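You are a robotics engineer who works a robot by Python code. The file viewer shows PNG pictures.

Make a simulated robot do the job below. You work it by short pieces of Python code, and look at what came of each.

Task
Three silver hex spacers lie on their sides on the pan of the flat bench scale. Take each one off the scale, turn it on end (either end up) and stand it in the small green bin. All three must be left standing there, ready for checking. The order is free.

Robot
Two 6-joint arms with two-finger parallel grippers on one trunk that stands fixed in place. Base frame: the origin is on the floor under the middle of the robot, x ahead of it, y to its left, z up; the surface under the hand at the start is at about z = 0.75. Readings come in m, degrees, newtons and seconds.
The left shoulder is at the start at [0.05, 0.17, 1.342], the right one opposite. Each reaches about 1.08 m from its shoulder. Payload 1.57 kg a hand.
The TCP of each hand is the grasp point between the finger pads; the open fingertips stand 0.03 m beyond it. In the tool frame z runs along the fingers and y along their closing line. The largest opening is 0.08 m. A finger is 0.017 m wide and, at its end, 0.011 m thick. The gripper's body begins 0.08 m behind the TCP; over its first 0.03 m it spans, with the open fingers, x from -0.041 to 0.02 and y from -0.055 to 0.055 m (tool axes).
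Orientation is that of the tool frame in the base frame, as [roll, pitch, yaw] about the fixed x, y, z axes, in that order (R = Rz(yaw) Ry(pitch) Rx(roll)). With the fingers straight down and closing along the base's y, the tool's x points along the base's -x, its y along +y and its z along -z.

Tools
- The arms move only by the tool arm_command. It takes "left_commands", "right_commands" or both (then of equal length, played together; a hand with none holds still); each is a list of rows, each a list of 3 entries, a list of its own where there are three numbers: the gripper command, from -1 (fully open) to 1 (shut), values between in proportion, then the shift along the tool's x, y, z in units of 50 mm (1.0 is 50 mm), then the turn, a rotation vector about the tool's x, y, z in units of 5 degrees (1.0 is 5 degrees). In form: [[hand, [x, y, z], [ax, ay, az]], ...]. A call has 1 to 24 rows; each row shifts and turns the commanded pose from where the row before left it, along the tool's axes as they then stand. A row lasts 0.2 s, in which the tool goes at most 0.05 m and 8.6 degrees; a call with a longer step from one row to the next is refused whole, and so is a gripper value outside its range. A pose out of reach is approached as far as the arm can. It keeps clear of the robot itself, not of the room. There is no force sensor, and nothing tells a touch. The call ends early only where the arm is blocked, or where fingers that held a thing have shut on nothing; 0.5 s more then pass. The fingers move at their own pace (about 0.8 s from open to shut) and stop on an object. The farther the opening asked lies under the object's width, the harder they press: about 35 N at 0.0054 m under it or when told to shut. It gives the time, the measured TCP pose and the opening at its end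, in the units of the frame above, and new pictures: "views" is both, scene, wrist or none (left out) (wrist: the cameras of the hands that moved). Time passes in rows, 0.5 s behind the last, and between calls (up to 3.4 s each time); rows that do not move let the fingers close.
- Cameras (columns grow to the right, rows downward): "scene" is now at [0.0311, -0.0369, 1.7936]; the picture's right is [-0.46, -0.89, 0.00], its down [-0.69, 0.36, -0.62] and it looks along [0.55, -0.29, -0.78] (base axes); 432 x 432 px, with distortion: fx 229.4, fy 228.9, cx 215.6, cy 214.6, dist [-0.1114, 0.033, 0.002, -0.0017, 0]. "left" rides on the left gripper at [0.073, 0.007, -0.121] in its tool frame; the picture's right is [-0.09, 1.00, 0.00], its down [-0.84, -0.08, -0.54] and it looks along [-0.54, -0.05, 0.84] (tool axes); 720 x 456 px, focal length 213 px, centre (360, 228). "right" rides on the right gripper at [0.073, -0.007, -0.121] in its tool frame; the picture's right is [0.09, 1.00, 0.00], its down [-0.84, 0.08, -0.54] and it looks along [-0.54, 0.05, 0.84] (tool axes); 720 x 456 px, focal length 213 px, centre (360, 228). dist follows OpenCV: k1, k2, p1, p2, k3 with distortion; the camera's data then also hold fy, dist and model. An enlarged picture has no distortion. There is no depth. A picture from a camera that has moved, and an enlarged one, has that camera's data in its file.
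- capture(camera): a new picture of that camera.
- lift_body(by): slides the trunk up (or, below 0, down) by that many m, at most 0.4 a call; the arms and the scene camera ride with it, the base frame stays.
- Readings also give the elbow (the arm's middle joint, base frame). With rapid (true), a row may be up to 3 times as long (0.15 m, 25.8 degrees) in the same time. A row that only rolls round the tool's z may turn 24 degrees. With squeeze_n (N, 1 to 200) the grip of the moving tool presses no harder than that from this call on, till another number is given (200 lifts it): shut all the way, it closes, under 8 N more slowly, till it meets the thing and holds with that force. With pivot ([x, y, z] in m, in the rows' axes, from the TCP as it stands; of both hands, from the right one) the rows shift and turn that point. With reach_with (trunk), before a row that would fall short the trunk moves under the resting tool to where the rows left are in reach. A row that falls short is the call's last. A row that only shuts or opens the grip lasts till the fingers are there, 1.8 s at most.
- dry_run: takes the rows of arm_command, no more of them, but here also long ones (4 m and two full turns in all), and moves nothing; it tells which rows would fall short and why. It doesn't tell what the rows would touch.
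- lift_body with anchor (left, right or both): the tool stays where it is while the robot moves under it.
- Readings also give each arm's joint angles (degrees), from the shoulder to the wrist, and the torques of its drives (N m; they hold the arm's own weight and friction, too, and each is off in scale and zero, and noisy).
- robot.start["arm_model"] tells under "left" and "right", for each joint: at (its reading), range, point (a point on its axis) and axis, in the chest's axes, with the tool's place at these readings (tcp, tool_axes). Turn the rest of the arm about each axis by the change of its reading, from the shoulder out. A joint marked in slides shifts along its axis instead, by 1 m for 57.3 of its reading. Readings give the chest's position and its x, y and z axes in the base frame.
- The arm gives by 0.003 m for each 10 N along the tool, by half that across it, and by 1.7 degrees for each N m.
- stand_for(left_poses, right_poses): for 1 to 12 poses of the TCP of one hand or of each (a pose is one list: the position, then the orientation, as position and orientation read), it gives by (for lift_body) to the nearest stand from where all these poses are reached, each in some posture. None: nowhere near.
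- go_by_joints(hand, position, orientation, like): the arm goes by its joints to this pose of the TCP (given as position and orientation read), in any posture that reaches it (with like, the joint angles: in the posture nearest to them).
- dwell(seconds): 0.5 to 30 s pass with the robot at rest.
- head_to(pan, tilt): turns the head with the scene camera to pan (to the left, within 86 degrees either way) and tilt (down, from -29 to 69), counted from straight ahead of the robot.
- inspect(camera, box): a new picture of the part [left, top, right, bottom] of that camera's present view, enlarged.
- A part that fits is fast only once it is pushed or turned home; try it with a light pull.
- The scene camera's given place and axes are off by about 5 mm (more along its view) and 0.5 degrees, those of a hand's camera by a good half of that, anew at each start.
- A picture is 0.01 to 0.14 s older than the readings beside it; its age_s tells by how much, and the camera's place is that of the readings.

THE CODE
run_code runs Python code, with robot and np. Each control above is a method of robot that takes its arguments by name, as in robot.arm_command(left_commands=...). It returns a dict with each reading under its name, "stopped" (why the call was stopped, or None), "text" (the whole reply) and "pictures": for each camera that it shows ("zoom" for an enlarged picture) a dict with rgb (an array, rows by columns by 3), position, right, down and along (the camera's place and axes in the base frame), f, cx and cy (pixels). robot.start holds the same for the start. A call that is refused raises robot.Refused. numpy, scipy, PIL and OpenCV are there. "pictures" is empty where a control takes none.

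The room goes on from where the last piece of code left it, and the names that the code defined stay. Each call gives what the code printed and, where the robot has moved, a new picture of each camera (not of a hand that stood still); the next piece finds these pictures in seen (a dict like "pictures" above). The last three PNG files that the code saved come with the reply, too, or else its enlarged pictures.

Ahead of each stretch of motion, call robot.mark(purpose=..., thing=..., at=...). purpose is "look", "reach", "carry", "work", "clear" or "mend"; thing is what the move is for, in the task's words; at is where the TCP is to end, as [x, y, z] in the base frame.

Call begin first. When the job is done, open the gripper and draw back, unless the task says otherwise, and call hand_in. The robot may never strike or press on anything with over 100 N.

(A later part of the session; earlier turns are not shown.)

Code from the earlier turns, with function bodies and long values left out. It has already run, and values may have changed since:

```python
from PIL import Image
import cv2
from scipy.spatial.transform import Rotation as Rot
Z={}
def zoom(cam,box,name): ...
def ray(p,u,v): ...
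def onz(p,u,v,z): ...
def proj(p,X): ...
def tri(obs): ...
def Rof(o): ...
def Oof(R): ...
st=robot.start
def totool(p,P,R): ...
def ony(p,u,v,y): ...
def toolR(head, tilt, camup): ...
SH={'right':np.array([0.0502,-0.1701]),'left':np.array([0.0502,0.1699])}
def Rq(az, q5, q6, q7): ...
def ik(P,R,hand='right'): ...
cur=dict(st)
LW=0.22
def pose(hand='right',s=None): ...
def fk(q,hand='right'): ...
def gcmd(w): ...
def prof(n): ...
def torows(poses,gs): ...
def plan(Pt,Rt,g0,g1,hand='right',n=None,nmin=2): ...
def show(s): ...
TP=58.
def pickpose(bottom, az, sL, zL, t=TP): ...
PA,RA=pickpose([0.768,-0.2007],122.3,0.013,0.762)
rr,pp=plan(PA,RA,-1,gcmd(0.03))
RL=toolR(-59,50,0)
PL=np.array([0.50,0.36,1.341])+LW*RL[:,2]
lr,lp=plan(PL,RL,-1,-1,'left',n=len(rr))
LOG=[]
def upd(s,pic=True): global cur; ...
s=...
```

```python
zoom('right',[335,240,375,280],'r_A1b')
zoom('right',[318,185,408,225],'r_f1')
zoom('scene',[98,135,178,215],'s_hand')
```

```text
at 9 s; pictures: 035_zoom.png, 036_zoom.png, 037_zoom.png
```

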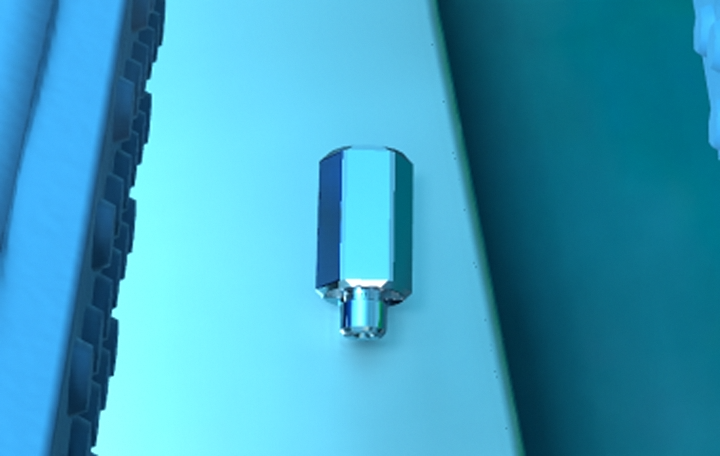

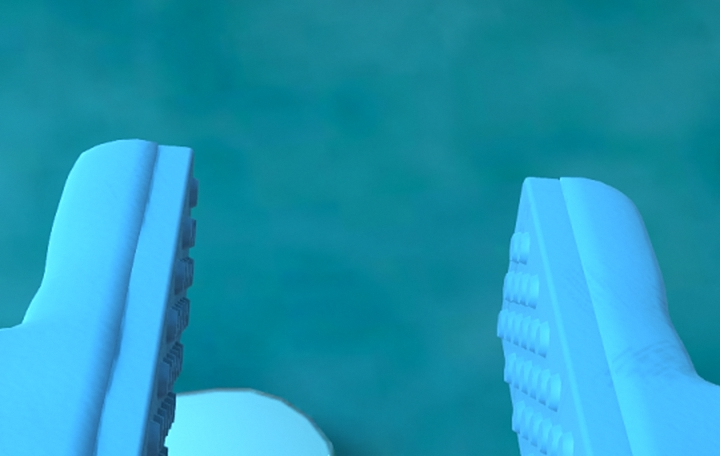

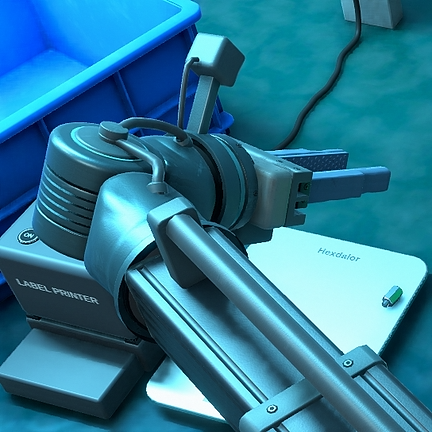

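```python
from scipy.optimize import least_squares
# stands: name -> (camera, picture giving the reported pose, tcp reading or None)
ST={'r0':('right',LOG[0][1],pose('right',LOG[0][0])),'r1':('right',LOG[2][1],pose('right',LOG[2][0])),
    'l0':('left',Z['l0'],pose('left',LOG[0][0])),'l1':('left',Z['l_A1'],pose('left',LOG[2][0])),'s0':('scene',Z['s0'],None)}
OBS=[]
def add(stand,z,d):
    for k,uv in d.items(): OBS.append((stand,z,k,np.array(uv,float)))
add('r0','r_card0',dict(FL=(334,430),FR=(184,186),NR=(386,34),NL=(521,308),iFL=(411,353),iFR=(291,137),iNR=(382,70),iNL=(497,298)))
add('l0','l_card0',dict(FL=(495,435),FR=(156,193),NL=(551,259),iFL=(494,334),iFR=(202,115),iNR=(217,13),iNL=(519,251)))
add('s0','s_card0',dict(FL=(161,117),FR=(294,161),NR=(260,249),NL=(122,201)))
add('r1','r_card1',dict(FL=(85,82),FR=(467,36),NR=(636,364),iFL=(178,236),iFR=(512,189),iNR=(589,344)))
add('r0','r_scale0',dict(dNR=(410,146),dFR=(341,182),dNL=(472,256),dFL=(405,292)))
add('l0','l_scale0',dict(dNR=(396,135),dFR=(369,184),dNL=(530,234),dFL=(504,279)))
add('l1','l_A1',dict(dNR=(268,71),dFR=(284,84),dNL=(372,54),dFL=(384,68)))
add('s0','s0',dict(dNL=(125,276),dNR=(188,292),dFR=(197,270),dFL=(136,253)))
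add('r1','r_A1b',dict(Atop=(366,216)));add('l0','lA',dict(Atop=(269.5,255.5)))
FO=[('rf2',(251,66),1,.04),('rf2',(224,170),-1,.04),('rf3',(439,70),1,-.04),('rf3',(443,178),-1,-.04),('r_f1',(192,148),1,-.01505),('r_f1',(526,178),1,.01505)]
def camM(p): return Rot.from_matrix(np.stack([p['right'],p['down'],p['along']],1)).as_matrix()
def nomM(sg):
    al=np.array([-0.073,0.007*sg,0.1138]);al=np.array([-0.5395,0.0502*sg,0.8405]);al/=np.linalg.norm(al)
    ri=np.array([0.0926*sg,0.9957,0]);ri-=al*(ri@al);ri/=np.linalg.norm(ri)
    return np.stack([ri,np.cross(al,ri),al],1)
NOM={'right':(np.array([0.0727,-0.0068,-0.1212]),nomM(1)),'left':(np.array([0.0727,0.0068,-0.1212]),nomM(-1)),'scene':(np.zeros(3),np.eye(3))}
def rv(v): return Rot.from_rotvec(v).as_matrix()
def toolfromcam(cam,p):
    c,M=NOM[cam];R=camM(p)@M.T;return p['position']-R@c,R
def setcam(p,C,M):
    q=dict(p);q['position']=C;q['right'],q['down'],q['along']=M.T;return q
PLANES=[['FL','FR','NR','NL','iFL','iFR','iNR','iNL'],['dNR','dFR','dNL','dFL']]
EXTRA=[]
def BA(verbose=True):
    global SOL
    names=sorted({o[2] for o in OBS});sts=list(ST);cams=['right','left','scene']
    X0=[tri([(Z[z],*uv) for s,z,k,uv in OBS if k==n])[0] if sum(o[2]==n for o in OBS)>1 else [onz(Z[z],*uv,0.765) for s,z,k,uv in OBS if k==n][0] for n in names]
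    base={s:toolfromcam(ST[s][0],ST[s][1]) for s in sts}
    def unpack(x):
        m={c:(NOM[c][0]+x[6*i:6*i+3],NOM[c][1]@rv(x[6*i+3:6*i+6])) for i,c in enumerate(cams)}
        T={s:(base[s][0]+x[22+6*i:25+6*i],rv(x[25+6*i:28+6*i])@base[s][1]) for i,s in enumerate(sts)}
        X=dict(zip(names,x[22+6*len(sts):].reshape(-1,3)));return m,x[18:22],T,X
    def res(x):
        m,f,T,X=unpack(x);r=[]
        for s,z,k,uv in OBS:
            c,M=m[ST[s][0]];P,R=T[s];r+=list((proj(setcam(Z[z],P+R@c,R@M),X[k])-uv)/1.0)
        for z,uv,sx,y in FO: r+=list((proj(setcam(Z[z],*m['right']),[sx*f[0]+f[3],y+np.sign(y)*f[1],f[2]])-uv)/(1.5 if sx>0 else 3))
        r+=[(f[0]-.008)/.0005,(f[1]-.0005)/.0005,(f[2]-.0297)/.0006,f[3]/.0003]
        for i,c in enumerate(cams):
            k=2 if c=='scene' else 1;r+=list(x[6*i:6*i+3]/(.002*k))+list(x[6*i+3:6*i+6]/(.004*k))
        for i,s in enumerate(sts):
            r+=list(x[22+6*i:25+6*i]/.0006)+list(x[25+6*i:28+6*i]/.0015)
            if ST[s][2] is not None:
                r+=list((T[s][0]-ST[s][2][0])/.0006)+list(Rot.from_matrix(T[s][1]@ST[s][2][1].T).as_rotvec()/.0015)
        for pl in PLANES:
            zz=np.array([X[k][2] for k in pl]);r+=list((zz-zz.mean())/.0001)
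        for e in EXTRA: r+=list(np.atleast_1d(e(m,f,T,X)))
        return np.array(r)
    x0=np.r_[np.zeros(18),.008,.0005,.03,0,np.zeros(6*len(sts)),np.ravel(X0)]
    o=least_squares(res,x0,x_scale=1e-3);sd=np.sqrt(np.diag(np.linalg.pinv(o.jac.T@o.jac)))
    SOL=unpack(o.x)
    if verbose:
        print('rms',np.sqrt(np.mean(o.fun**2)),np.abs(o.fun).max(),np.abs(o.fun).argmax(),2*len(OBS));print('mount',o.x[:18].reshape(3,6),sd[:6]);print('finger',SOL[1])
        for i,s in enumerate(sts): print(s,SOL[2][s][0],Oof(SOL[2][s][1]).round(2),o.x[22+6*i:28+6*i])
        for n,e in zip(names,sd[22+6*len(sts):].reshape(-1,3)): print(n,SOL[3][n],e)
BA()
```

```text
rms 0.5992470839763017 1.9906325809786687 108 86
mount [[ 0.0016 -0.0019  0.0025  0.004   0.0014  0.0005]
 [ 0.004  -0.0003 -0.0039  0.002  -0.0016 -0.0036]
 [ 0.0011 -0.0003 -0.0046 -0.0004 -0.      0.0001]] [0.0006 0.0003 0.0008 0.0018 0.0017 0.0017]
finger [ 0.0081  0.0007  0.0297 -0.0002]
r0 [ 0.5    -0.4233  1.1203] [-179.95    0.01 -179.93] [0.0004 0.0001 0.0005 0.0003 0.     0.0009]
r1 [ 0.7486 -0.1722  0.9242] [179.97 -58.15 -57.87] [ 0.0007 -0.0002 -0.0001  0.001  -0.0008 -0.0002]
l0 [0.6908 0.1556 1.1205] [-180.     -0.07 -179.99] [ 0.0001 -0.0001 -0.0001 -0.0014  0.0005 -0.0005]
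l1 [0.5851 0.2166 0.8995] [179.89  50.21 120.94] [ 0.0004 -0.0007 -0.0002 -0.0012 -0.0008  0.0003]
s0 [ 0.031  -0.0369  1.7937] [-141.54   -0.01 -117.65] [-0.0001  0.      0.0001  0.      0.     -0.    ]
Atop [ 0.7582 -0.1933  0.7789] [0.0005 0.0007 0.0015]
FL [ 0.5889 -0.2779  0.7502] [0.0005 0.0006 0.0008]
FR [ 0.4956 -0.3616  0.7502] [0.0006 0.0008 0.0008]
NL [ 0.5302 -0.2126  0.7502] [0.0005 0.0007 0.0008]
NR [ 0.4371 -0.2959  0.7502] [0.0006 0.0008 0.0008]
dFL [ 0.7402 -0.0335  0.7688] [0.0005 0.0007 0.001 ]
dFR [ 0.6973 -0.0758  0.7688] [0.0005 0.0007 0.001 ]
dNL [ 0.7227 -0.0169  0.7688] [0.0005 0.0007 0.001 ]
dNR [ 0.6805 -0.0588  0.7688] [0.0005 0.0007 0.001 ]
iFL [ 0.5527 -0.2535  0.7502] [0.0005 0.0007 0.0008]
iFR [ 0.475  -0.3232  0.7502] [0.0006 0.0008 0.0008]
iNL [ 0.5267 -0.2243  0.7502] [0.0005 0.0007 0.0008]
iNR [ 0.4489 -0.294   0.7502] [0.0006 0.0008 0.0008]
at 9 s; pictures: none, as the robot has not moved
```

```python
def cc(z,stand):
    m,f,T,X=SOL;c,M=m[ST[stand][0]];P,R=T[stand];return setcam(Z[z],P+R@c,R@M)
def est(hand='right',p=None):
    # mean of the TCP reading and the pose implied by the camera's data
    p=p or robot.capture(camera=hand)['pictures'][hand]
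    P1,R1=toolfromcam(hand,p);P2,R2=pose(hand)
    return (P1+P2)/2,Rot.from_matrix([R1,R2]).mean().as_matrix()
def cw(p,P,R,hand='right'):
    c,M=SOL[0][hand];return setcam(p,P+R@c,R@M)
def hexlines(c,a,up,L=0.017,sl=0.0055):
    a=a/np.linalg.norm(a);b=np.cross(up,a);r=0.005774;seg=[]
    V=[r*(np.cos(t)*b+np.sin(t)*up) for t in np.radians(np.arange(0,420,60))]
    for i in range(6):
        seg+=[(c-a*L/2+V[i],c+a*L/2+V[i]),(c-a*L/2+V[i],c-a*L/2+V[i+1]),(c+a*L/2+V[i],c+a*L/2+V[i+1])]
    U=[0.0028*(np.cos(t)*b+np.sin(t)*up)+c+a*(L/2+sl) for t in np.radians(np.arange(0,390,30))]
    return seg+list(zip(U[:-1],U[1:]))
def overlay(p,segs,fn=None,k=2,crop=None):
    im=cv2.resize(np.ascontiguousarray(p['rgb']),None,fx=k,fy=k,interpolation=cv2.INTER_CUBIC)
    for A_,B_ in segs:
        cv2.line(im,tuple(int(v) for v in (proj(p,A_)*k*16-8)),tuple(int(v) for v in (proj(p,B_)*k*16-8)),(255,0,0),1,cv2.LINE_AA,4)
    if crop:
        u,v=proj(p,np.mean([s[0] for s in segs],0))*k;im=np.array(Image.fromarray(im).crop((int(u-crop),int(v-crop),int(u-crop)+2*crop,int(v-crop)+2*crop)))
    if fn: Image.fromarray(im).save(fn)
    return im
def azv(az): return np.array([np.cos(np.radians(az)),np.sin(np.radians(az)),0])
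def azof(d): return np.degrees(np.arctan2(d[1],d[0]))
EZ=np.array([0,0,1.]);ZP=0.7686
p=cc('r_A1b','r1')
e=[onz(p,*uv,ZP+.005) for uv in [(319.5,162),(316,289),(412.5,164),(412,291)]]
print(azof(e[1]-e[0]),azof(e[3]-e[2]),np.linalg.norm(e[0]-e[2]),np.linalg.norm(e[1]-e[3]),np.mean(e,0))
cA=np.mean(e,0);aA=azof(e[1]-e[0]+e[3]-e[2])
p2=cc('l1','l0');SP={}
for n,uvs in [('B',[(414,200),(401,151),(398,135)]),('C',[(399,346),(450,348),(466,350)])]:
    P=np.array([onz(p2,*uv,ZP+.005) for uv in uvs]);SP[n]=((P[0]+P[1])/2,azof(P[2]-P[0]));print(n,SP[n])
ims=[overlay(p,hexlines(cA,azv(aA),EZ),k=2,crop=220),overlay(cc('lA','l0'),hexlines(cA,azv(aA),EZ),k=3,crop=220)]
ims2=[overlay(p2,hexlines(SP[n][0],azv(SP[n][1]),EZ),k=4,crop=220) for n in 'BC']
Image.fromarray(np.vstack([np.hstack(ims),np.hstack(ims2)])).save('ov.png')
```

```text
124.33384147460107 124.68332033320476 0.011102333929310332 0.011196396235971358 [ 0.7583 -0.1938  0.7736]
B (array([ 0.7555, -0.048 ,  0.7736]), np.float64(176.17569438095407))
C (array([ 0.8153, -0.0608,  0.7736]), np.float64(81.13359644118887))
at 9 s; pictures: ov.png
```

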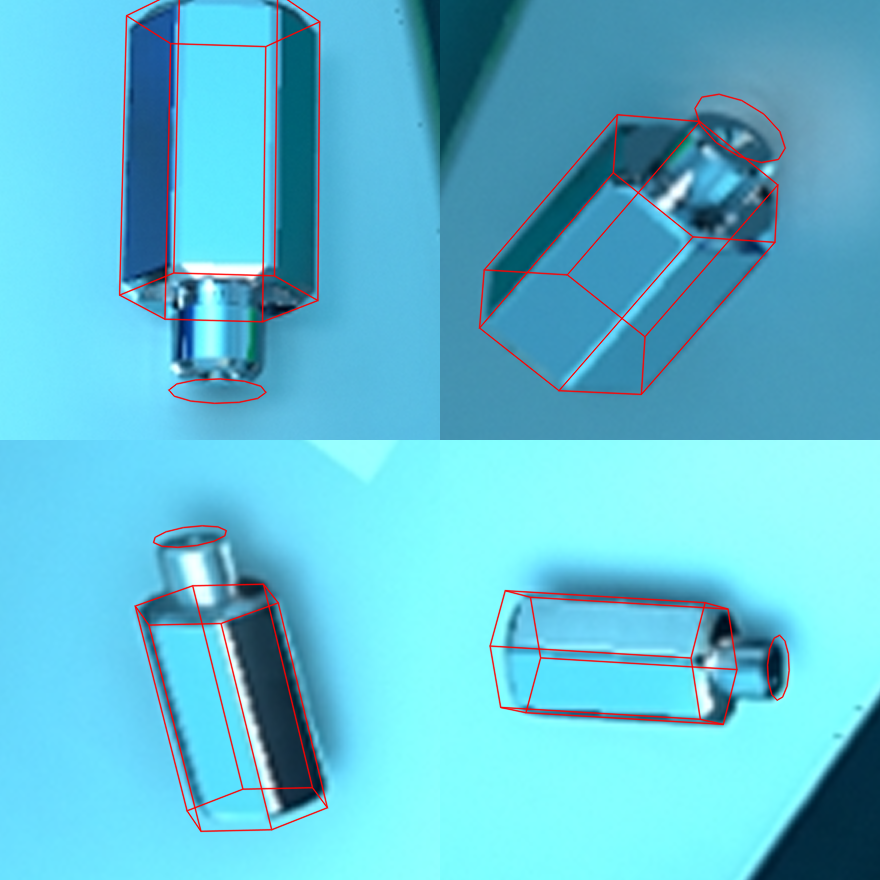

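```python
LC=np.array([-0.0083,0,0.0297])
def pickpose(c,az,dL,zL,t=TP):
    # c: centre of the hex body; az: direction to the end that goes up; dL: lower pad corner beyond the centre
    R=toolR(az+180,t,1);L=np.array(c)+dL*azv(az);L[2]=zL
    return L-R@LC,R
def plan(Pc,Rc,Pt,Rt,g0,g1,hand='right',nmin=2):
    q0=ik(Pc,Rc,hand);q1=ik(Pt,Rt,hand);q1[2]=q0[2]
    for m in range(nmin,60):
        s=prof(m);poses=[fk(q0+(q1-q0)*t,hand) for t in np.r_[0,s]]
        rows=torows(poses,g0+(g1-g0)*s)
        if max(np.linalg.norm(r[1]) for r in rows)<0.9 and max(np.linalg.norm(r[2]) for r in rows)<1.70:break
    return rows,poses
def rep():
    P,R=est();print('est',P,Oof(R).round(2),'corner',P+R@LC);return P,R
PA,RA=pickpose(cA,aA,0.0035,ZP+0.001);print(PA,Oof(RA))
G=gcmd(0.03)
rr,_=plan(*SOL[2]['r1'],PA,RA,G,G)
robot.mark(purpose='reach',thing='first silver hex spacer on the scale',at=PA.tolist())
s=robot.arm_command(right_commands=rr);upd(s);P,R=rep()
s=robot.lift_body(by=float(PA[2]+0.012-P[2]));upd(s);P,R=rep()
zoom('right',[318,180,408,240],'r_A2')
zoom('left',[315,195,405,235],'l_A2')
```

```text
[ 0.7445 -0.1738  0.7924] [180.     -58.     -55.4912]
{'t': 9.9, 'stopped': None, 'right_position': [0.7471, -0.1725, 0.9238], 'right_orientation': [179.7, -57.8, -55.0], 'right_grip_width': 0.0301, 'right_joint angles': [-14.3, 0.0, 5.6, 6.4, -56.2, -72.9, -101.3], 'right_joint torques': [-0.4, 0.01, -0.27, -0.26, -0.82, 0.07, 0.03], 'chest position': [0.0014, 0.0006, 1.0426]}
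cam in tool [ 0.0708 -0.0048 -0.1214] [-0.5406  0.05    0.8398]
est [ 0.7459 -0.1725  0.923 ] [179.74 -57.77 -55.07] corner [ 0.7577 -0.1896  0.9002]
{'t': 11.8, 'stopped': None, 'right_position': [0.746, -0.1719, 0.8056], 'right_orientation': [179.7, -58.0, -55.0], 'right_grip_width': 0.0301, 'right_joint angles': [-14.3, 0.0, 5.6, 6.4, -56.3, -72.9, -101.2], 'right_joint torques': [0.18, 0.02, 0.16, 0.26, -0.78, 0.1, -0.03], 'chest position': [0.0007, 0.0014, 0.9228]}
cam in tool [ 0.0733 -0.005  -0.1209] [-0.5409  0.0502  0.8397]
est [ 0.7454 -0.1726  0.8057] [179.74 -57.96 -55.08] corner [ 0.7571 -0.1897  0.7829]
at 12 s; pictures: scene, right, left, 044_zoom.png, 045_zoom.png
```

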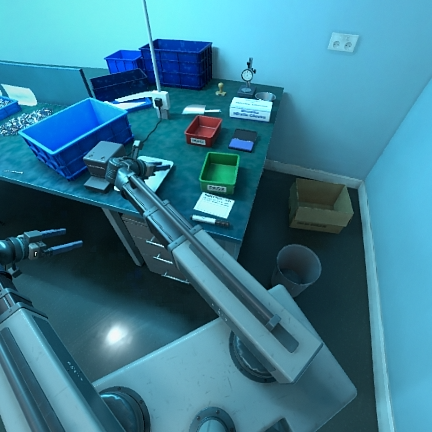

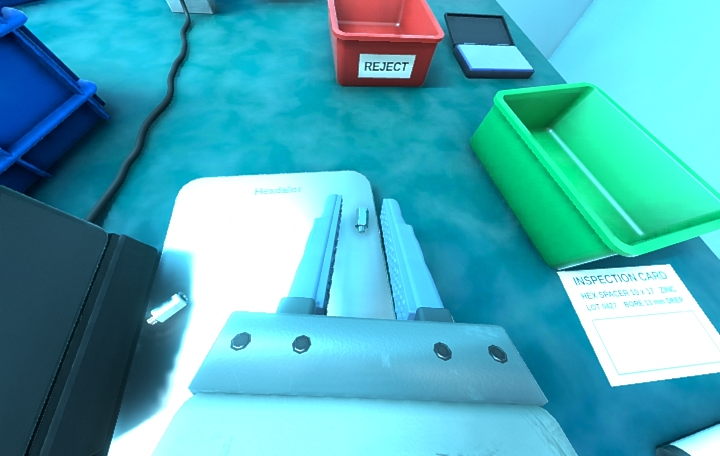

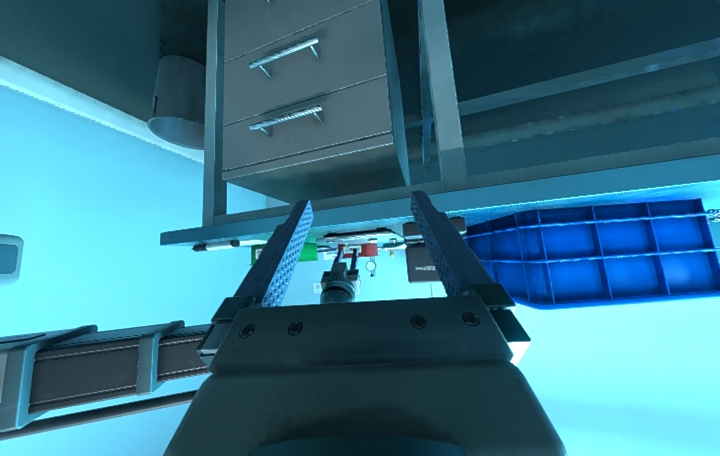

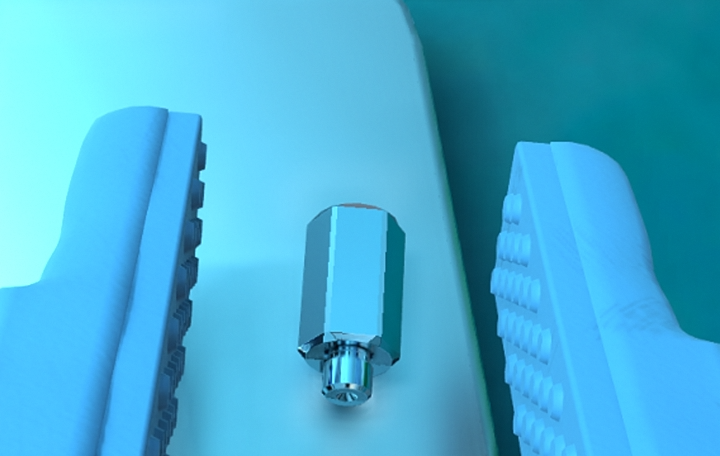

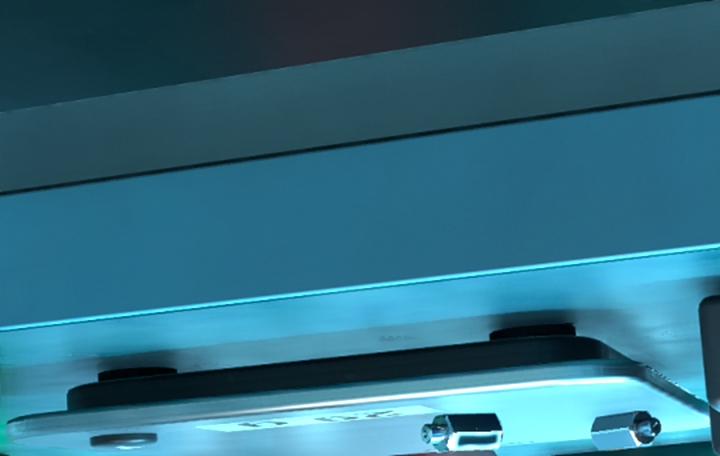

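```python
zoom('left',[325,230,375,262],'l_A2')
zoom('right',[550,255,720,395],'r_card2')
zoom('right',[135,285,200,335],'r_C2')
```

```text
at 12 s; pictures: 047_zoom.png, 048_zoom.png, 049_zoom.png
```

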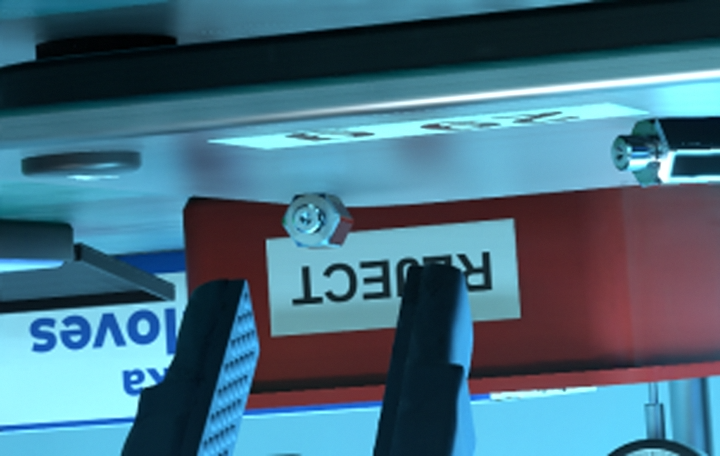

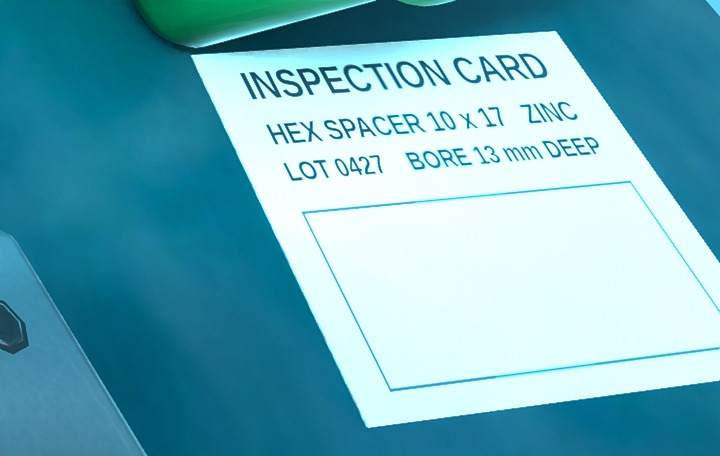

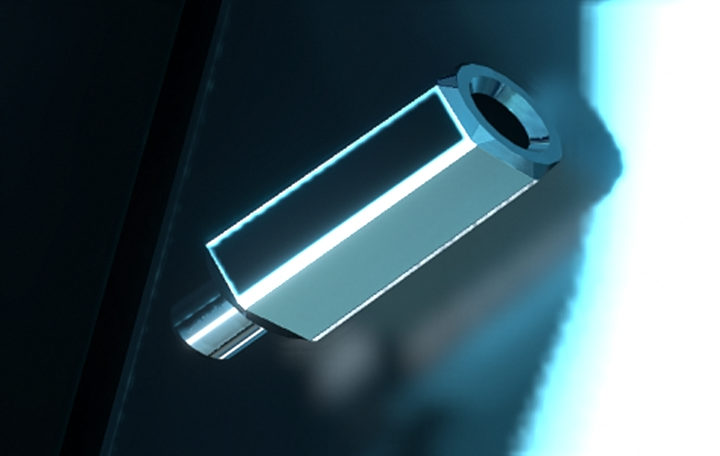

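```python
ST['r2']=('right',Z['r_A2'],pose('right'));ST['l2']=('left',Z['l_A2'],pose('left'))
add('r2','r_card2',dict(FL=(191,55),FR=(556,31),NL=(367,427),iFL=(303,212),iFR=(632,181),iNL=(391,390)))
add('r2','r_A2',dict(Atop=(356.5,270)))
add('l2','l_A2',dict(dNR=(204,142),dFR=(252,149),dNL=(611,103),dFL=(649,112),Atop=(320,246.5),f1=(246,280),f2=(409,266)))
add('r2','r_A2',dict(Astud=(346,397)));add('l2','l_A2',dict(Astud=(307,218)))
add('r2','r_C2',dict(Ctop=(346,195)));add('l2','l_A2',{})
def fe(stand,n1,n2,w):
    def e(m,f,T,X):
        P,R=T[stand]
        return np.r_[X[n1]-P-R@[-f[0]+f[3],w/2+f[1],f[2]],X[n2]-P-R@[-f[0]+f[3],-w/2-f[1],f[2]]]/0.0002
    return e
EXTRA.append(fe('r2','f1','f2',0.0301))
EXTRA.append(lambda m,f,T,X:[(X['Atop'][2]-X['Astud'][2]-.005)/.0002,(X['Atop'][2]-X['Ctop'][2])/.0002])
BA()
p=cc('r_A2','r2');ZP=SOL[3]['Atop'][2]-0.01
e=[onz(p,*uv,ZP+.005) for uv in [(308,226),(298,347),(405.5,233),(400,357)]]
print(azof(e[1]-e[0]),azof(e[3]-e[2]),np.linalg.norm(e[0]-e[2]),np.linalg.norm(e[1]-e[3]),np.mean(e,0))
cA=np.mean(e,0);aA=azof(e[1]-e[0]+e[3]-e[2]);P,R=SOL[2]['r2'];d=P+R@LC-cA
print('corner along',d@azv(aA),'across',d@azv(aA+90),'above pan',d[2]+.005,ZP)
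```

```text
rms 0.764721932582894 3.6025854863129325 61 120
mount [[ 0.0015 -0.002   0.0024  0.0051  0.0021  0.0009]
 [ 0.004   0.0006 -0.0036  0.0025 -0.0026 -0.0036]
 [ 0.0012 -0.0004 -0.0053 -0.001  -0.0001 -0.0001]] [0.0005 0.0002 0.0007 0.0016 0.0012 0.0015]
finger [ 0.0081  0.0008  0.0298 -0.0001]
r0 [ 0.4999 -0.4233  1.1202] [-179.94   -0.01 -179.92] [0.0003 0.     0.0004 0.0002 0.0003 0.0011]
r1 [ 0.7483 -0.1718  0.9241] [179.97 -58.12 -57.89] [ 0.0004  0.0001 -0.0002  0.0016 -0.0005 -0.0005]
l0 [0.6906 0.1557 1.1205] [ 180.     -0.09 -179.97] [ 0.     -0.     -0.     -0.0013  0.0008 -0.0002]
l1 [0.5847 0.2165 0.8994] [179.91  50.19 120.91] [-0.     -0.0008 -0.0003 -0.0011 -0.0004 -0.0005]
s0 [ 0.031  -0.0369  1.7937] [-141.54   -0.01 -117.65] [-0.0001  0.      0.0001  0.      0.      0.    ]
r2 [ 0.7458 -0.1728  0.8058] [179.74 -57.98 -55.07] [ 0.0011  0.0004 -0.0001 -0.0011 -0.0004  0.0008]
l2 [0.5853 0.2157 0.7817] [179.97  50.05 120.96] [ 0.0011 -0.0006  0.0007  0.0002 -0.0006 -0.0005]
Astud [ 0.7508 -0.1827  0.7728] [0.0003 0.0004 0.0005]
Atop [ 0.758  -0.1934  0.7778] [0.0003 0.0004 0.0005]
Ctop [ 0.8148 -0.0597  0.7778] [0.0005 0.0006 0.0006]
FL [ 0.5883 -0.2776  0.7498] [0.0004 0.0005 0.0006]
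FR [ 0.495  -0.3615  0.7498] [0.0005 0.0005 0.0006]
NL [ 0.5296 -0.2121  0.7498] [0.0004 0.0005 0.0006]
NR [ 0.4364 -0.2957  0.7499] [0.0005 0.0006 0.0006]
dFL [ 0.7394 -0.0332  0.7683] [0.0004 0.0005 0.0005]
dFR [ 0.6957 -0.0759  0.7683] [0.0004 0.0005 0.0005]
dNL [ 0.7229 -0.0159  0.7683] [0.0004 0.0005 0.0005]
dNR [ 0.6802 -0.0583  0.7684] [0.0004 0.0006 0.0005]
f1 [ 0.7447 -0.1991  0.7832] [0.0004 0.0005 0.0005]
f2 [ 0.7708 -0.181   0.7829] [0.0004 0.0005 0.0005]
iFL [ 0.5521 -0.2532  0.7498] [0.0004 0.0005 0.0006]
iFR [ 0.4742 -0.323   0.7498] [0.0005 0.0005 0.0006]
iNL [ 0.5259 -0.2239  0.7498] [0.0004 0.0005 0.0006]
iNR [ 0.4481 -0.2937  0.7498] [0.0005 0.0006 0.0006]
123.78224162044879 124.1804793277019 0.01113133436511941 0.011235950956573636 [ 0.7582 -0.1937  0.7728]
corner along 0.003410880327731492 across -0.0016557718575255119 above pan 0.01524059126500332 0.767752565425674
at 12 s; pictures: none, as the robot has not moved
```

```python
s=robot.lift_body(by=-0.0142);upd(s);rep()
dv=R.T@(0.0015*azv(aA+90))/0.05
s=robot.arm_command(right_commands=[[gcmd(0.02),dv.tolist(),[0,0,0]],[gcmd(0.016),[0,0,0],[0,0,0]],[1,[0,0,0],[0,0,0]]],squeeze_n=14);upd(s);PgA,RgA=rep()
zoom('right',[318,180,408,240],'r_A3')
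zoom('left',[325,225,375,257],'l_A3')
```

```text
{'t': 12.8, 'stopped': None, 'right_position': [0.7465, -0.1735, 0.7917], 'right_orientation': [179.7, -58.0, -55.0], 'right_grip_width': 0.0301, 'right_joint angles': [-14.3, 0.0, 5.6, 6.4, -56.3, -72.8, -101.2], 'right_joint torques': [0.39, -0.01, 0.22, 0.16, -0.78, 0.15, -0.03], 'chest position': [0.002, 0.0006, 0.9082]}
cam in tool [ 0.071  -0.0067 -0.121 ] [-0.5407  0.0504  0.8397]
est [ 0.7462 -0.1732  0.7909] [179.75 -57.96 -55.11] corner [ 0.7579 -0.1903  0.7681]
{'t': 14.4, 'stopped': None, 'right_position': [0.7451, -0.173, 0.7908], 'right_orientation': [179.8, -57.9, -55.3], 'right_grip_width': 0.0104, 'right_joint angles': [-14.3, 0.0, 5.6, 6.3, -56.2, -72.8, -101.2], 'right_joint torques': [-0.23, 0.0, -1.09, -0.94, -0.54, -0.04, -0.04], 'chest position': [0.0019, 0.0006, 0.9083]}
cam in tool [ 0.0733 -0.0048 -0.122 ] [-0.5394  0.0494  0.8405]
est [ 0.7442 -0.1734  0.7913] [179.79 -57.9  -55.24] corner [ 0.7559 -0.1905  0.7684]
at 14 s; pictures: scene, right, left, 056_zoom.png, 057_zoom.png
```

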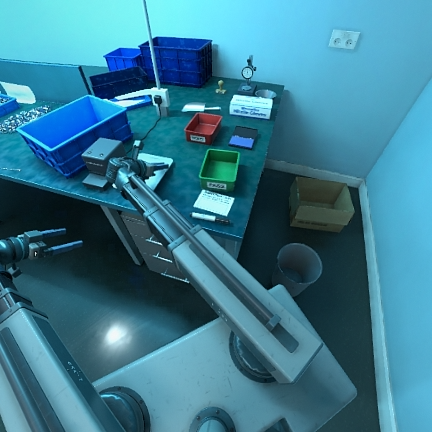

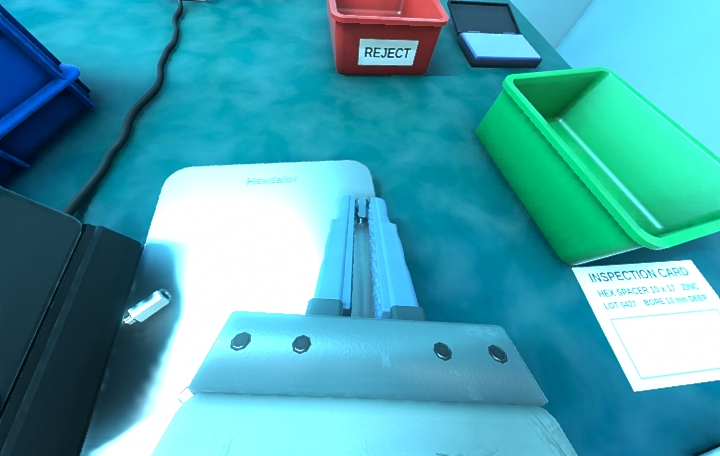

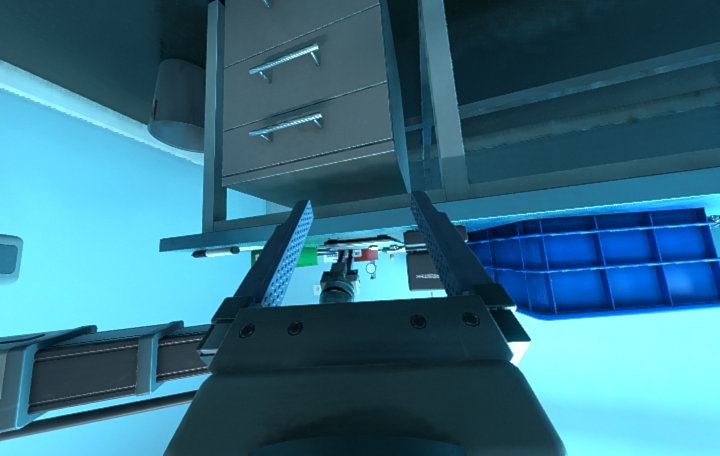

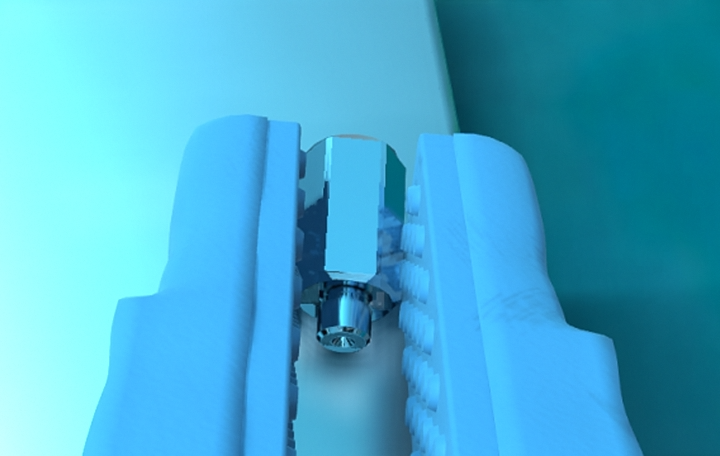

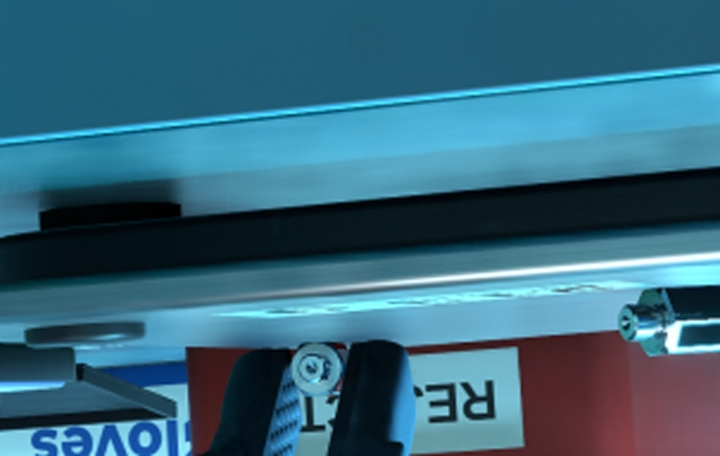

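```python
rim=[]
for n,s_,l_,r_ in [('NR',(296,298),(76,54),(394,55)),('NL',(146,277),(344,189),(562,217)),('FL',(180,121),(340,405),(340,414)),('FR',(319,138),(120,315),(175,290))]:
    X=tri([(cc('sb','s0'),*s_),(cc('lb','l0'),*l_),(cc('rb','r0'),*r_)]);print(n,X);rim.append(X[0])
bc=np.mean(rim,0);u=(rim[2]+rim[3]-rim[0]-rim[1]);baz=azof(u);print(bc,baz)
BU,BV=azv(baz),azv(baz+90)
def bpt(a,b,z): return np.r_[(bc+a*BU+b*BV)[:2],z]
def rect(a,b,z):
    V=[bpt(a*i,b*j,z) for i,j in[(1,1),(1,-1),(-1,-1),(-1,1),(1,1)]];return list(zip(V[:-1],V[1:]))
p=cc('rb','r0')
for uv in [(280,165),(283,180),(450,328),(440,318),(255,360),(262,350),(490,135),(480,143)]:
    d=onz(p,*uv,bc[2])-bc;print(uv,round(d@BU,4),round(d@BV,4))
zoom('right',[465,55,720,275],'r_bin3')
segs=rect(.0875,.0675,bc[2])+rect(.075,.055,.753)
a1=overlay(p,segs,k=1);a2=overlay(cc('lb','l0'),segs,k=1);a3=overlay(cw(Z['r_bin3'],PgA,RgA),segs,k=1)
a4=np.zeros_like(a1);a4[:432,:432]=overlay(cc('sb','s0'),segs,k=1)
Image.fromarray(np.vstack([np.hstack([a1,a2]),np.hstack([a3,a4])])).save('ov.png')
```

```text
NR (array([ 0.5202, -0.3724,  0.8091]), [np.float64(0.0011), np.float64(0.0003), np.float64(0.0009)])
NL (array([ 0.5964, -0.2705,  0.8058]), [np.float64(0.001), np.float64(0.0004), np.float64(0.0012)])
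FL (array([ 0.7312, -0.3709,  0.8081]), [np.float64(0.0016), np.float64(0.0013), np.float64(0.0003)])
FR (array([ 0.6541, -0.4723,  0.812 ]), [np.float64(0.0012), np.float64(0.0004), np.float64(0.0009)])
[ 0.6255 -0.3715  0.8087] -36.71564537650449
(280, 165) -0.0072 -0.0668
(283, 180) -0.0023 -0.0603
(450, 328) -0.0005 0.0677
(440, 318) -0.0011 0.0588
(255, 360) 0.0891 0.0002
(262, 350) 0.0813 -0.0012
(490, 135) -0.0885 0.0002
(480, 143) -0.0824 -0.0004
at 14 s; pictures: ov.png
```

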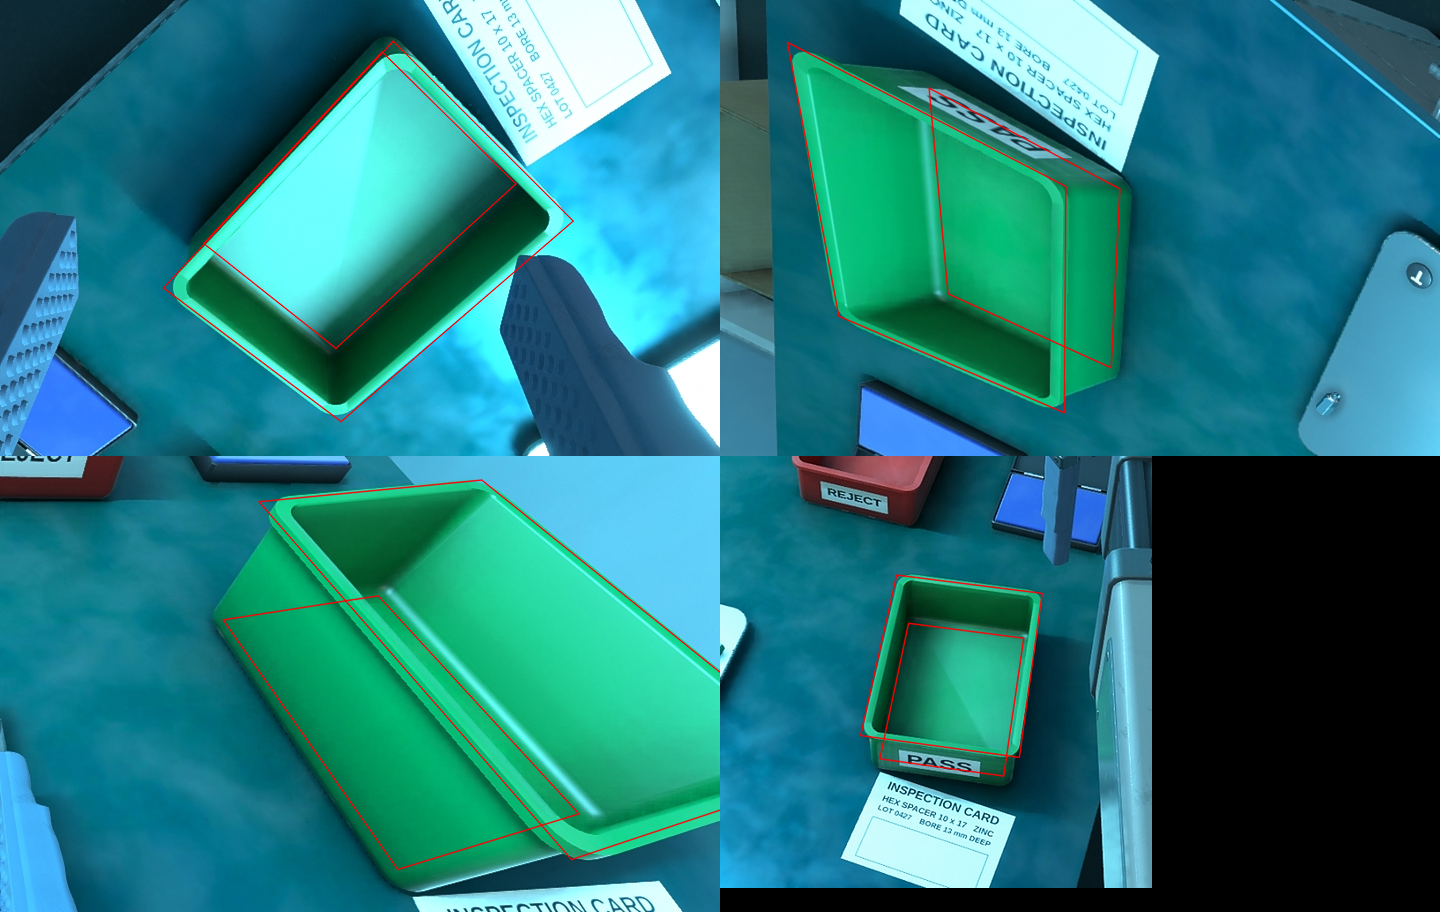

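```python
p=cw(Z['r_A3'],PgA,RgA);zp=(PgA+RgA@LC)[2]-0.0008
top=onz(p,355,206,zp+.01);stud=onz(p,342,343,zp+.005)
print(top,stud,azof(stud-top),np.linalg.norm((stud-top)[:2]),azof(-RgA[:,2]))
cT=RgA.T@(top-0.005*EZ-PgA);aT=RgA.T@azv(azof(-RgA[:,2]));aT[1]=0;aT/=np.linalg.norm(aT)
print('centre',cT,'axis',aT,'dL',(LC-cT)@aT)
def placepose(bT,aT,X,head=None):
    t=np.degrees(np.arctan2(-aT[0],-aT[2]));R=toolR(baz if head is None else head,t,0)
    w=R@aT;ax=np.cross(w,EZ);R=rv(ax)@R
    return X-R@bT,R
bT=cT-0.0085*aT;ZF=0.753
PP,RP=placepose(bT,aT,bpt(0.048,-0.02,ZF));print(PP,Oof(RP),RP@aT,ik(PP,RP))
up=ik(PP,RP)[2]+0.085-ik(PgA,RgA)[2];print(up)
rr,pp=plan(PgA+up*EZ,RgA,PP,RP,1,1);print(len(rr))
print(np.array([np.r_[P+R@bT,P+R@NOM['right'][0]] for P,R in pp]))
print(robot.dry_run(right_commands=rr)['text'])
```

```text
[ 0.7572 -0.1926  0.7776] [ 0.7501 -0.1818  0.7726] 123.32211377491487 0.012946202812309342 124.51987192373558
centre [-0.0034  0.0002  0.0295] axis [-0.5314  0.     -0.8471] dL 0.0024537128727814637
[ 0.637  -0.4052  0.7847] [-180.       32.1001  143.2844] [0. 0. 1.] [-18.5286   0.52     0.9711 -11.078  -59.6785  21.1974]
0.14790037940231482
23
[[ 0.762  -0.1996  0.9205  0.7136 -0.1167  1.0651]
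 [ 0.761  -0.2036  0.9185  0.7115 -0.1232  1.0642]
 [ 0.7583 -0.2131  0.9137  0.7059 -0.1388  1.0615]
 [ 0.7541 -0.2268  0.9068  0.697  -0.1609  1.0569]
 [ 0.7497 -0.24    0.9002  0.6872 -0.182   1.0514]
 [ 0.745  -0.2527  0.8939  0.6768 -0.2018  1.0451]
 [ 0.7401 -0.265   0.8878  0.6657 -0.2204  1.0382]
 [ 0.735  -0.2769  0.8821  0.6543 -0.2375  1.0306]
 [ 0.7298 -0.2883  0.8767  0.6427 -0.2531  1.0226]
 [ 0.7245 -0.2994  0.8716  0.6309 -0.2671  1.0141]
 [ 0.7191 -0.3101  0.8668  0.6192 -0.2795  1.0055]
 [ 0.7136 -0.3204  0.8624  0.6078 -0.2904  0.9967]
 [ 0.708  -0.3304  0.8583  0.5968 -0.2997  0.9881]
 [ 0.7024 -0.3401  0.8546  0.5864 -0.3075  0.9796]
 [ 0.6967 -0.3494  0.8513  0.5766 -0.314   0.9714]
 [ 0.6911 -0.3585  0.8483  0.5676 -0.3192  0.9638]
 [ 0.6854 -0.3674  0.8457  0.5595 -0.3233  0.9568]
 [ 0.6798 -0.376   0.8435  0.5524 -0.3265  0.9505]
 [ 0.6742 -0.3844  0.8416  0.5463 -0.329   0.9451]
 [ 0.6685 -0.3926  0.8402  0.5412 -0.3309  0.9406]
 [ 0.6629 -0.4007  0.8391  0.5371 -0.3324  0.9372]
 [ 0.6573 -0.4087  0.8383  0.534  -0.3339  0.9349]
 [ 0.6535 -0.414   0.8381  0.5324 -0.3349  0.934 ]
 [ 0.652  -0.4162  0.838   0.5319 -0.3354  0.9337]]
every row is in reach
at 14 s; pictures: scene
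```

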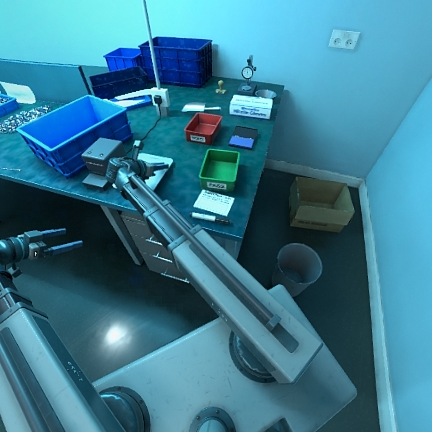

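```python
robot.mark(purpose='carry',thing='first silver hex spacer, to stand in the small green bin',at=PP.tolist())
s=robot.lift_body(by=float(up));upd(s);P,R=rep()
Pm=np.r_[(P[:2]+PgA[:2])/2,P[2]];Rm=Rot.from_matrix([R,RgA]).mean().as_matrix()
assert 0.009<cur['right_grip_width']<0.012
rr,pp=plan(Pm,Rm,PP,RP,1,1)
s=robot.arm_command(right_commands=rr);upd(s);P,R=rep();print('bottom',P+R@bT,'axis',R@aT)
assert not s['stopped'] and np.linalg.norm((P-PP)[:2])<0.006
zoom('right',[318,180,408,240],'r_A4');H4=(P,R,dict(cur),LOG[-1][1])
```

```text
{'t': 16.6, 'stopped': None, 'right_position': [0.7456, -0.1735, 0.9384], 'right_orientation': [179.7, -58.0, -55.1], 'right_grip_width': 0.0104, 'right_joint angles': [-14.3, 0.0, 5.6, 6.3, -56.3, -72.9, -101.2], 'right_joint torques': [-0.45, 0.01, -0.36, -0.32, -0.98, 0.08, 0.05], 'chest position': [0.0016, -0.0002, 1.0564]}
cam in tool [ 0.0721 -0.0053 -0.1215] [-0.5398  0.05    0.8402]
est [ 0.7448 -0.1737  0.9382] [179.72 -57.99 -55.13] corner [ 0.7566 -0.1908  0.9154]
{'t': 21.7, 'stopped': None, 'right_position': [0.6376, -0.405, 0.8703], 'right_orientation': [179.8, 32.1, 143.4], 'right_grip_width': 0.0104, 'right_joint angles': [18.6, 0.0, 3.1, 3.8, -10.8, -59.5, 21.0], 'right_joint torques': [0.36, 0.01, 0.01, 0.05, -0.17, 0.48, -0.04], 'chest position': [0.0009, -0.0003, 1.0576]}
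cam in tool [ 0.0731 -0.0074 -0.1195] [-0.5395  0.0472  0.8408]
est [ 0.6375 -0.4056  0.8695] [179.85  32.1  143.35] corner [ 0.6559 -0.4191  0.8487]
bottom [ 0.6526 -0.4165  0.8378] axis [-0.0013 -0.0018  1.    ]
at 22 s; pictures: scene, right, left, 068_zoom.png
```

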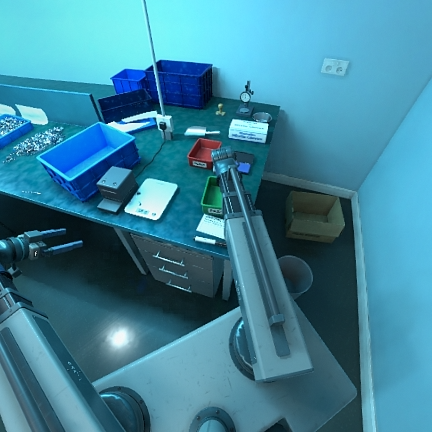

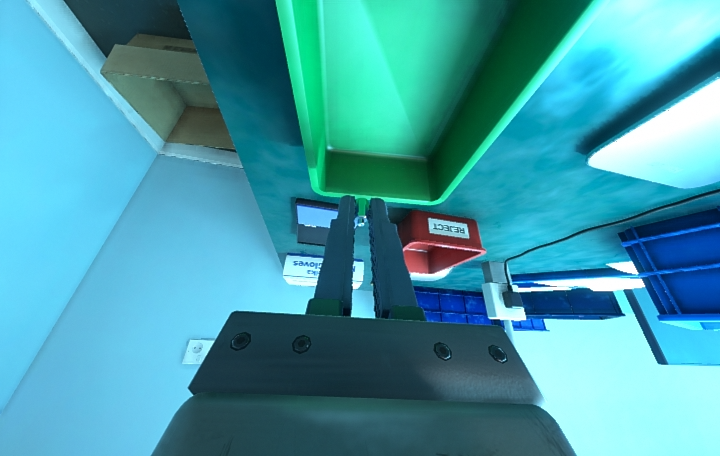

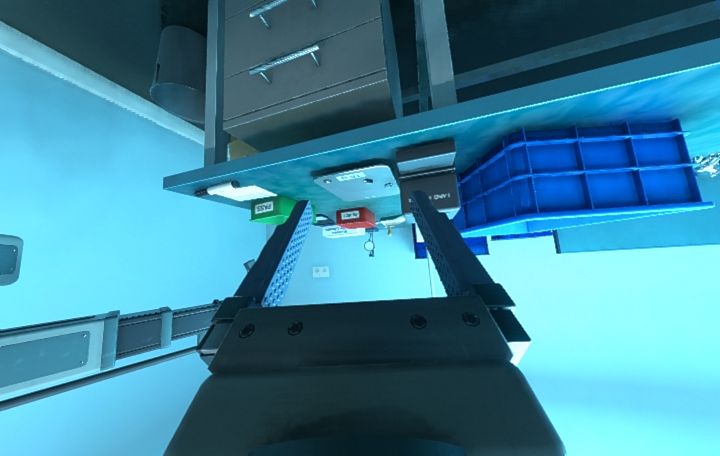

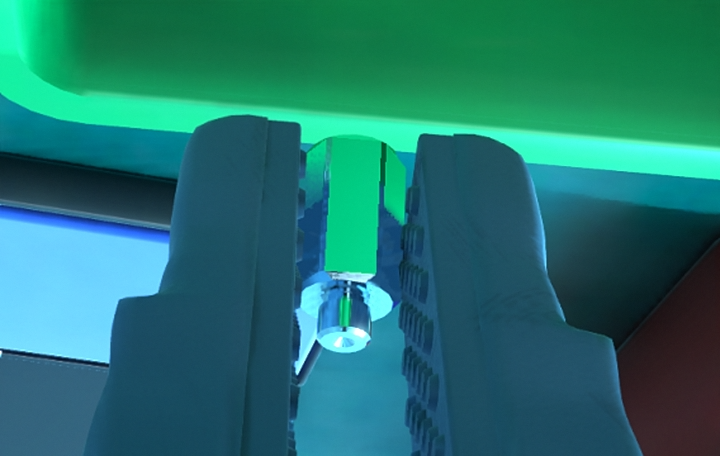

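```python
zoom('right',[300,0,520,170],'r_floor4')
def ortho(p,z,ur=(-.08,.085),vr=(-.062,.062),res=0.0003):
    U,V=np.meshgrid(np.arange(*ur,res),np.arange(*vr,res),indexing='ij')
    X=bc*[1,1,0]+U[...,None]*BU+V[...,None]*BV+z*EZ;uv=proj(p,X).astype(np.float32)-0.5
    return cv2.remap(np.ascontiguousarray(p['rgb']),uv[...,0],uv[...,1],cv2.INTER_LINEAR)
def hp(im,a=1.5,b=10,g=2500):
    x=np.log(im.astype(np.float32).sum(2)+20);return np.clip(128+g*(cv2.GaussianBlur(x,(0,0),a)-cv2.GaussianBlur(x,(0,0),b)),0,255).astype(np.uint8)
ps=[cc('rb','r0'),cc('sb','s0'),cc('lb','l0'),cw(Z['r_floor4'],P,R)]
o=[ortho(p,0.753) for p in ps]
Image.fromarray(np.vstack([np.hstack(o),np.dstack([np.hstack([hp(i) for i in o])]*3)])).save('ov.png')
Image.fromarray(Z['r_floor4']['rgb']).save('fl.png')
```

```text
at 22 s; pictures: ov.png, fl.png
```

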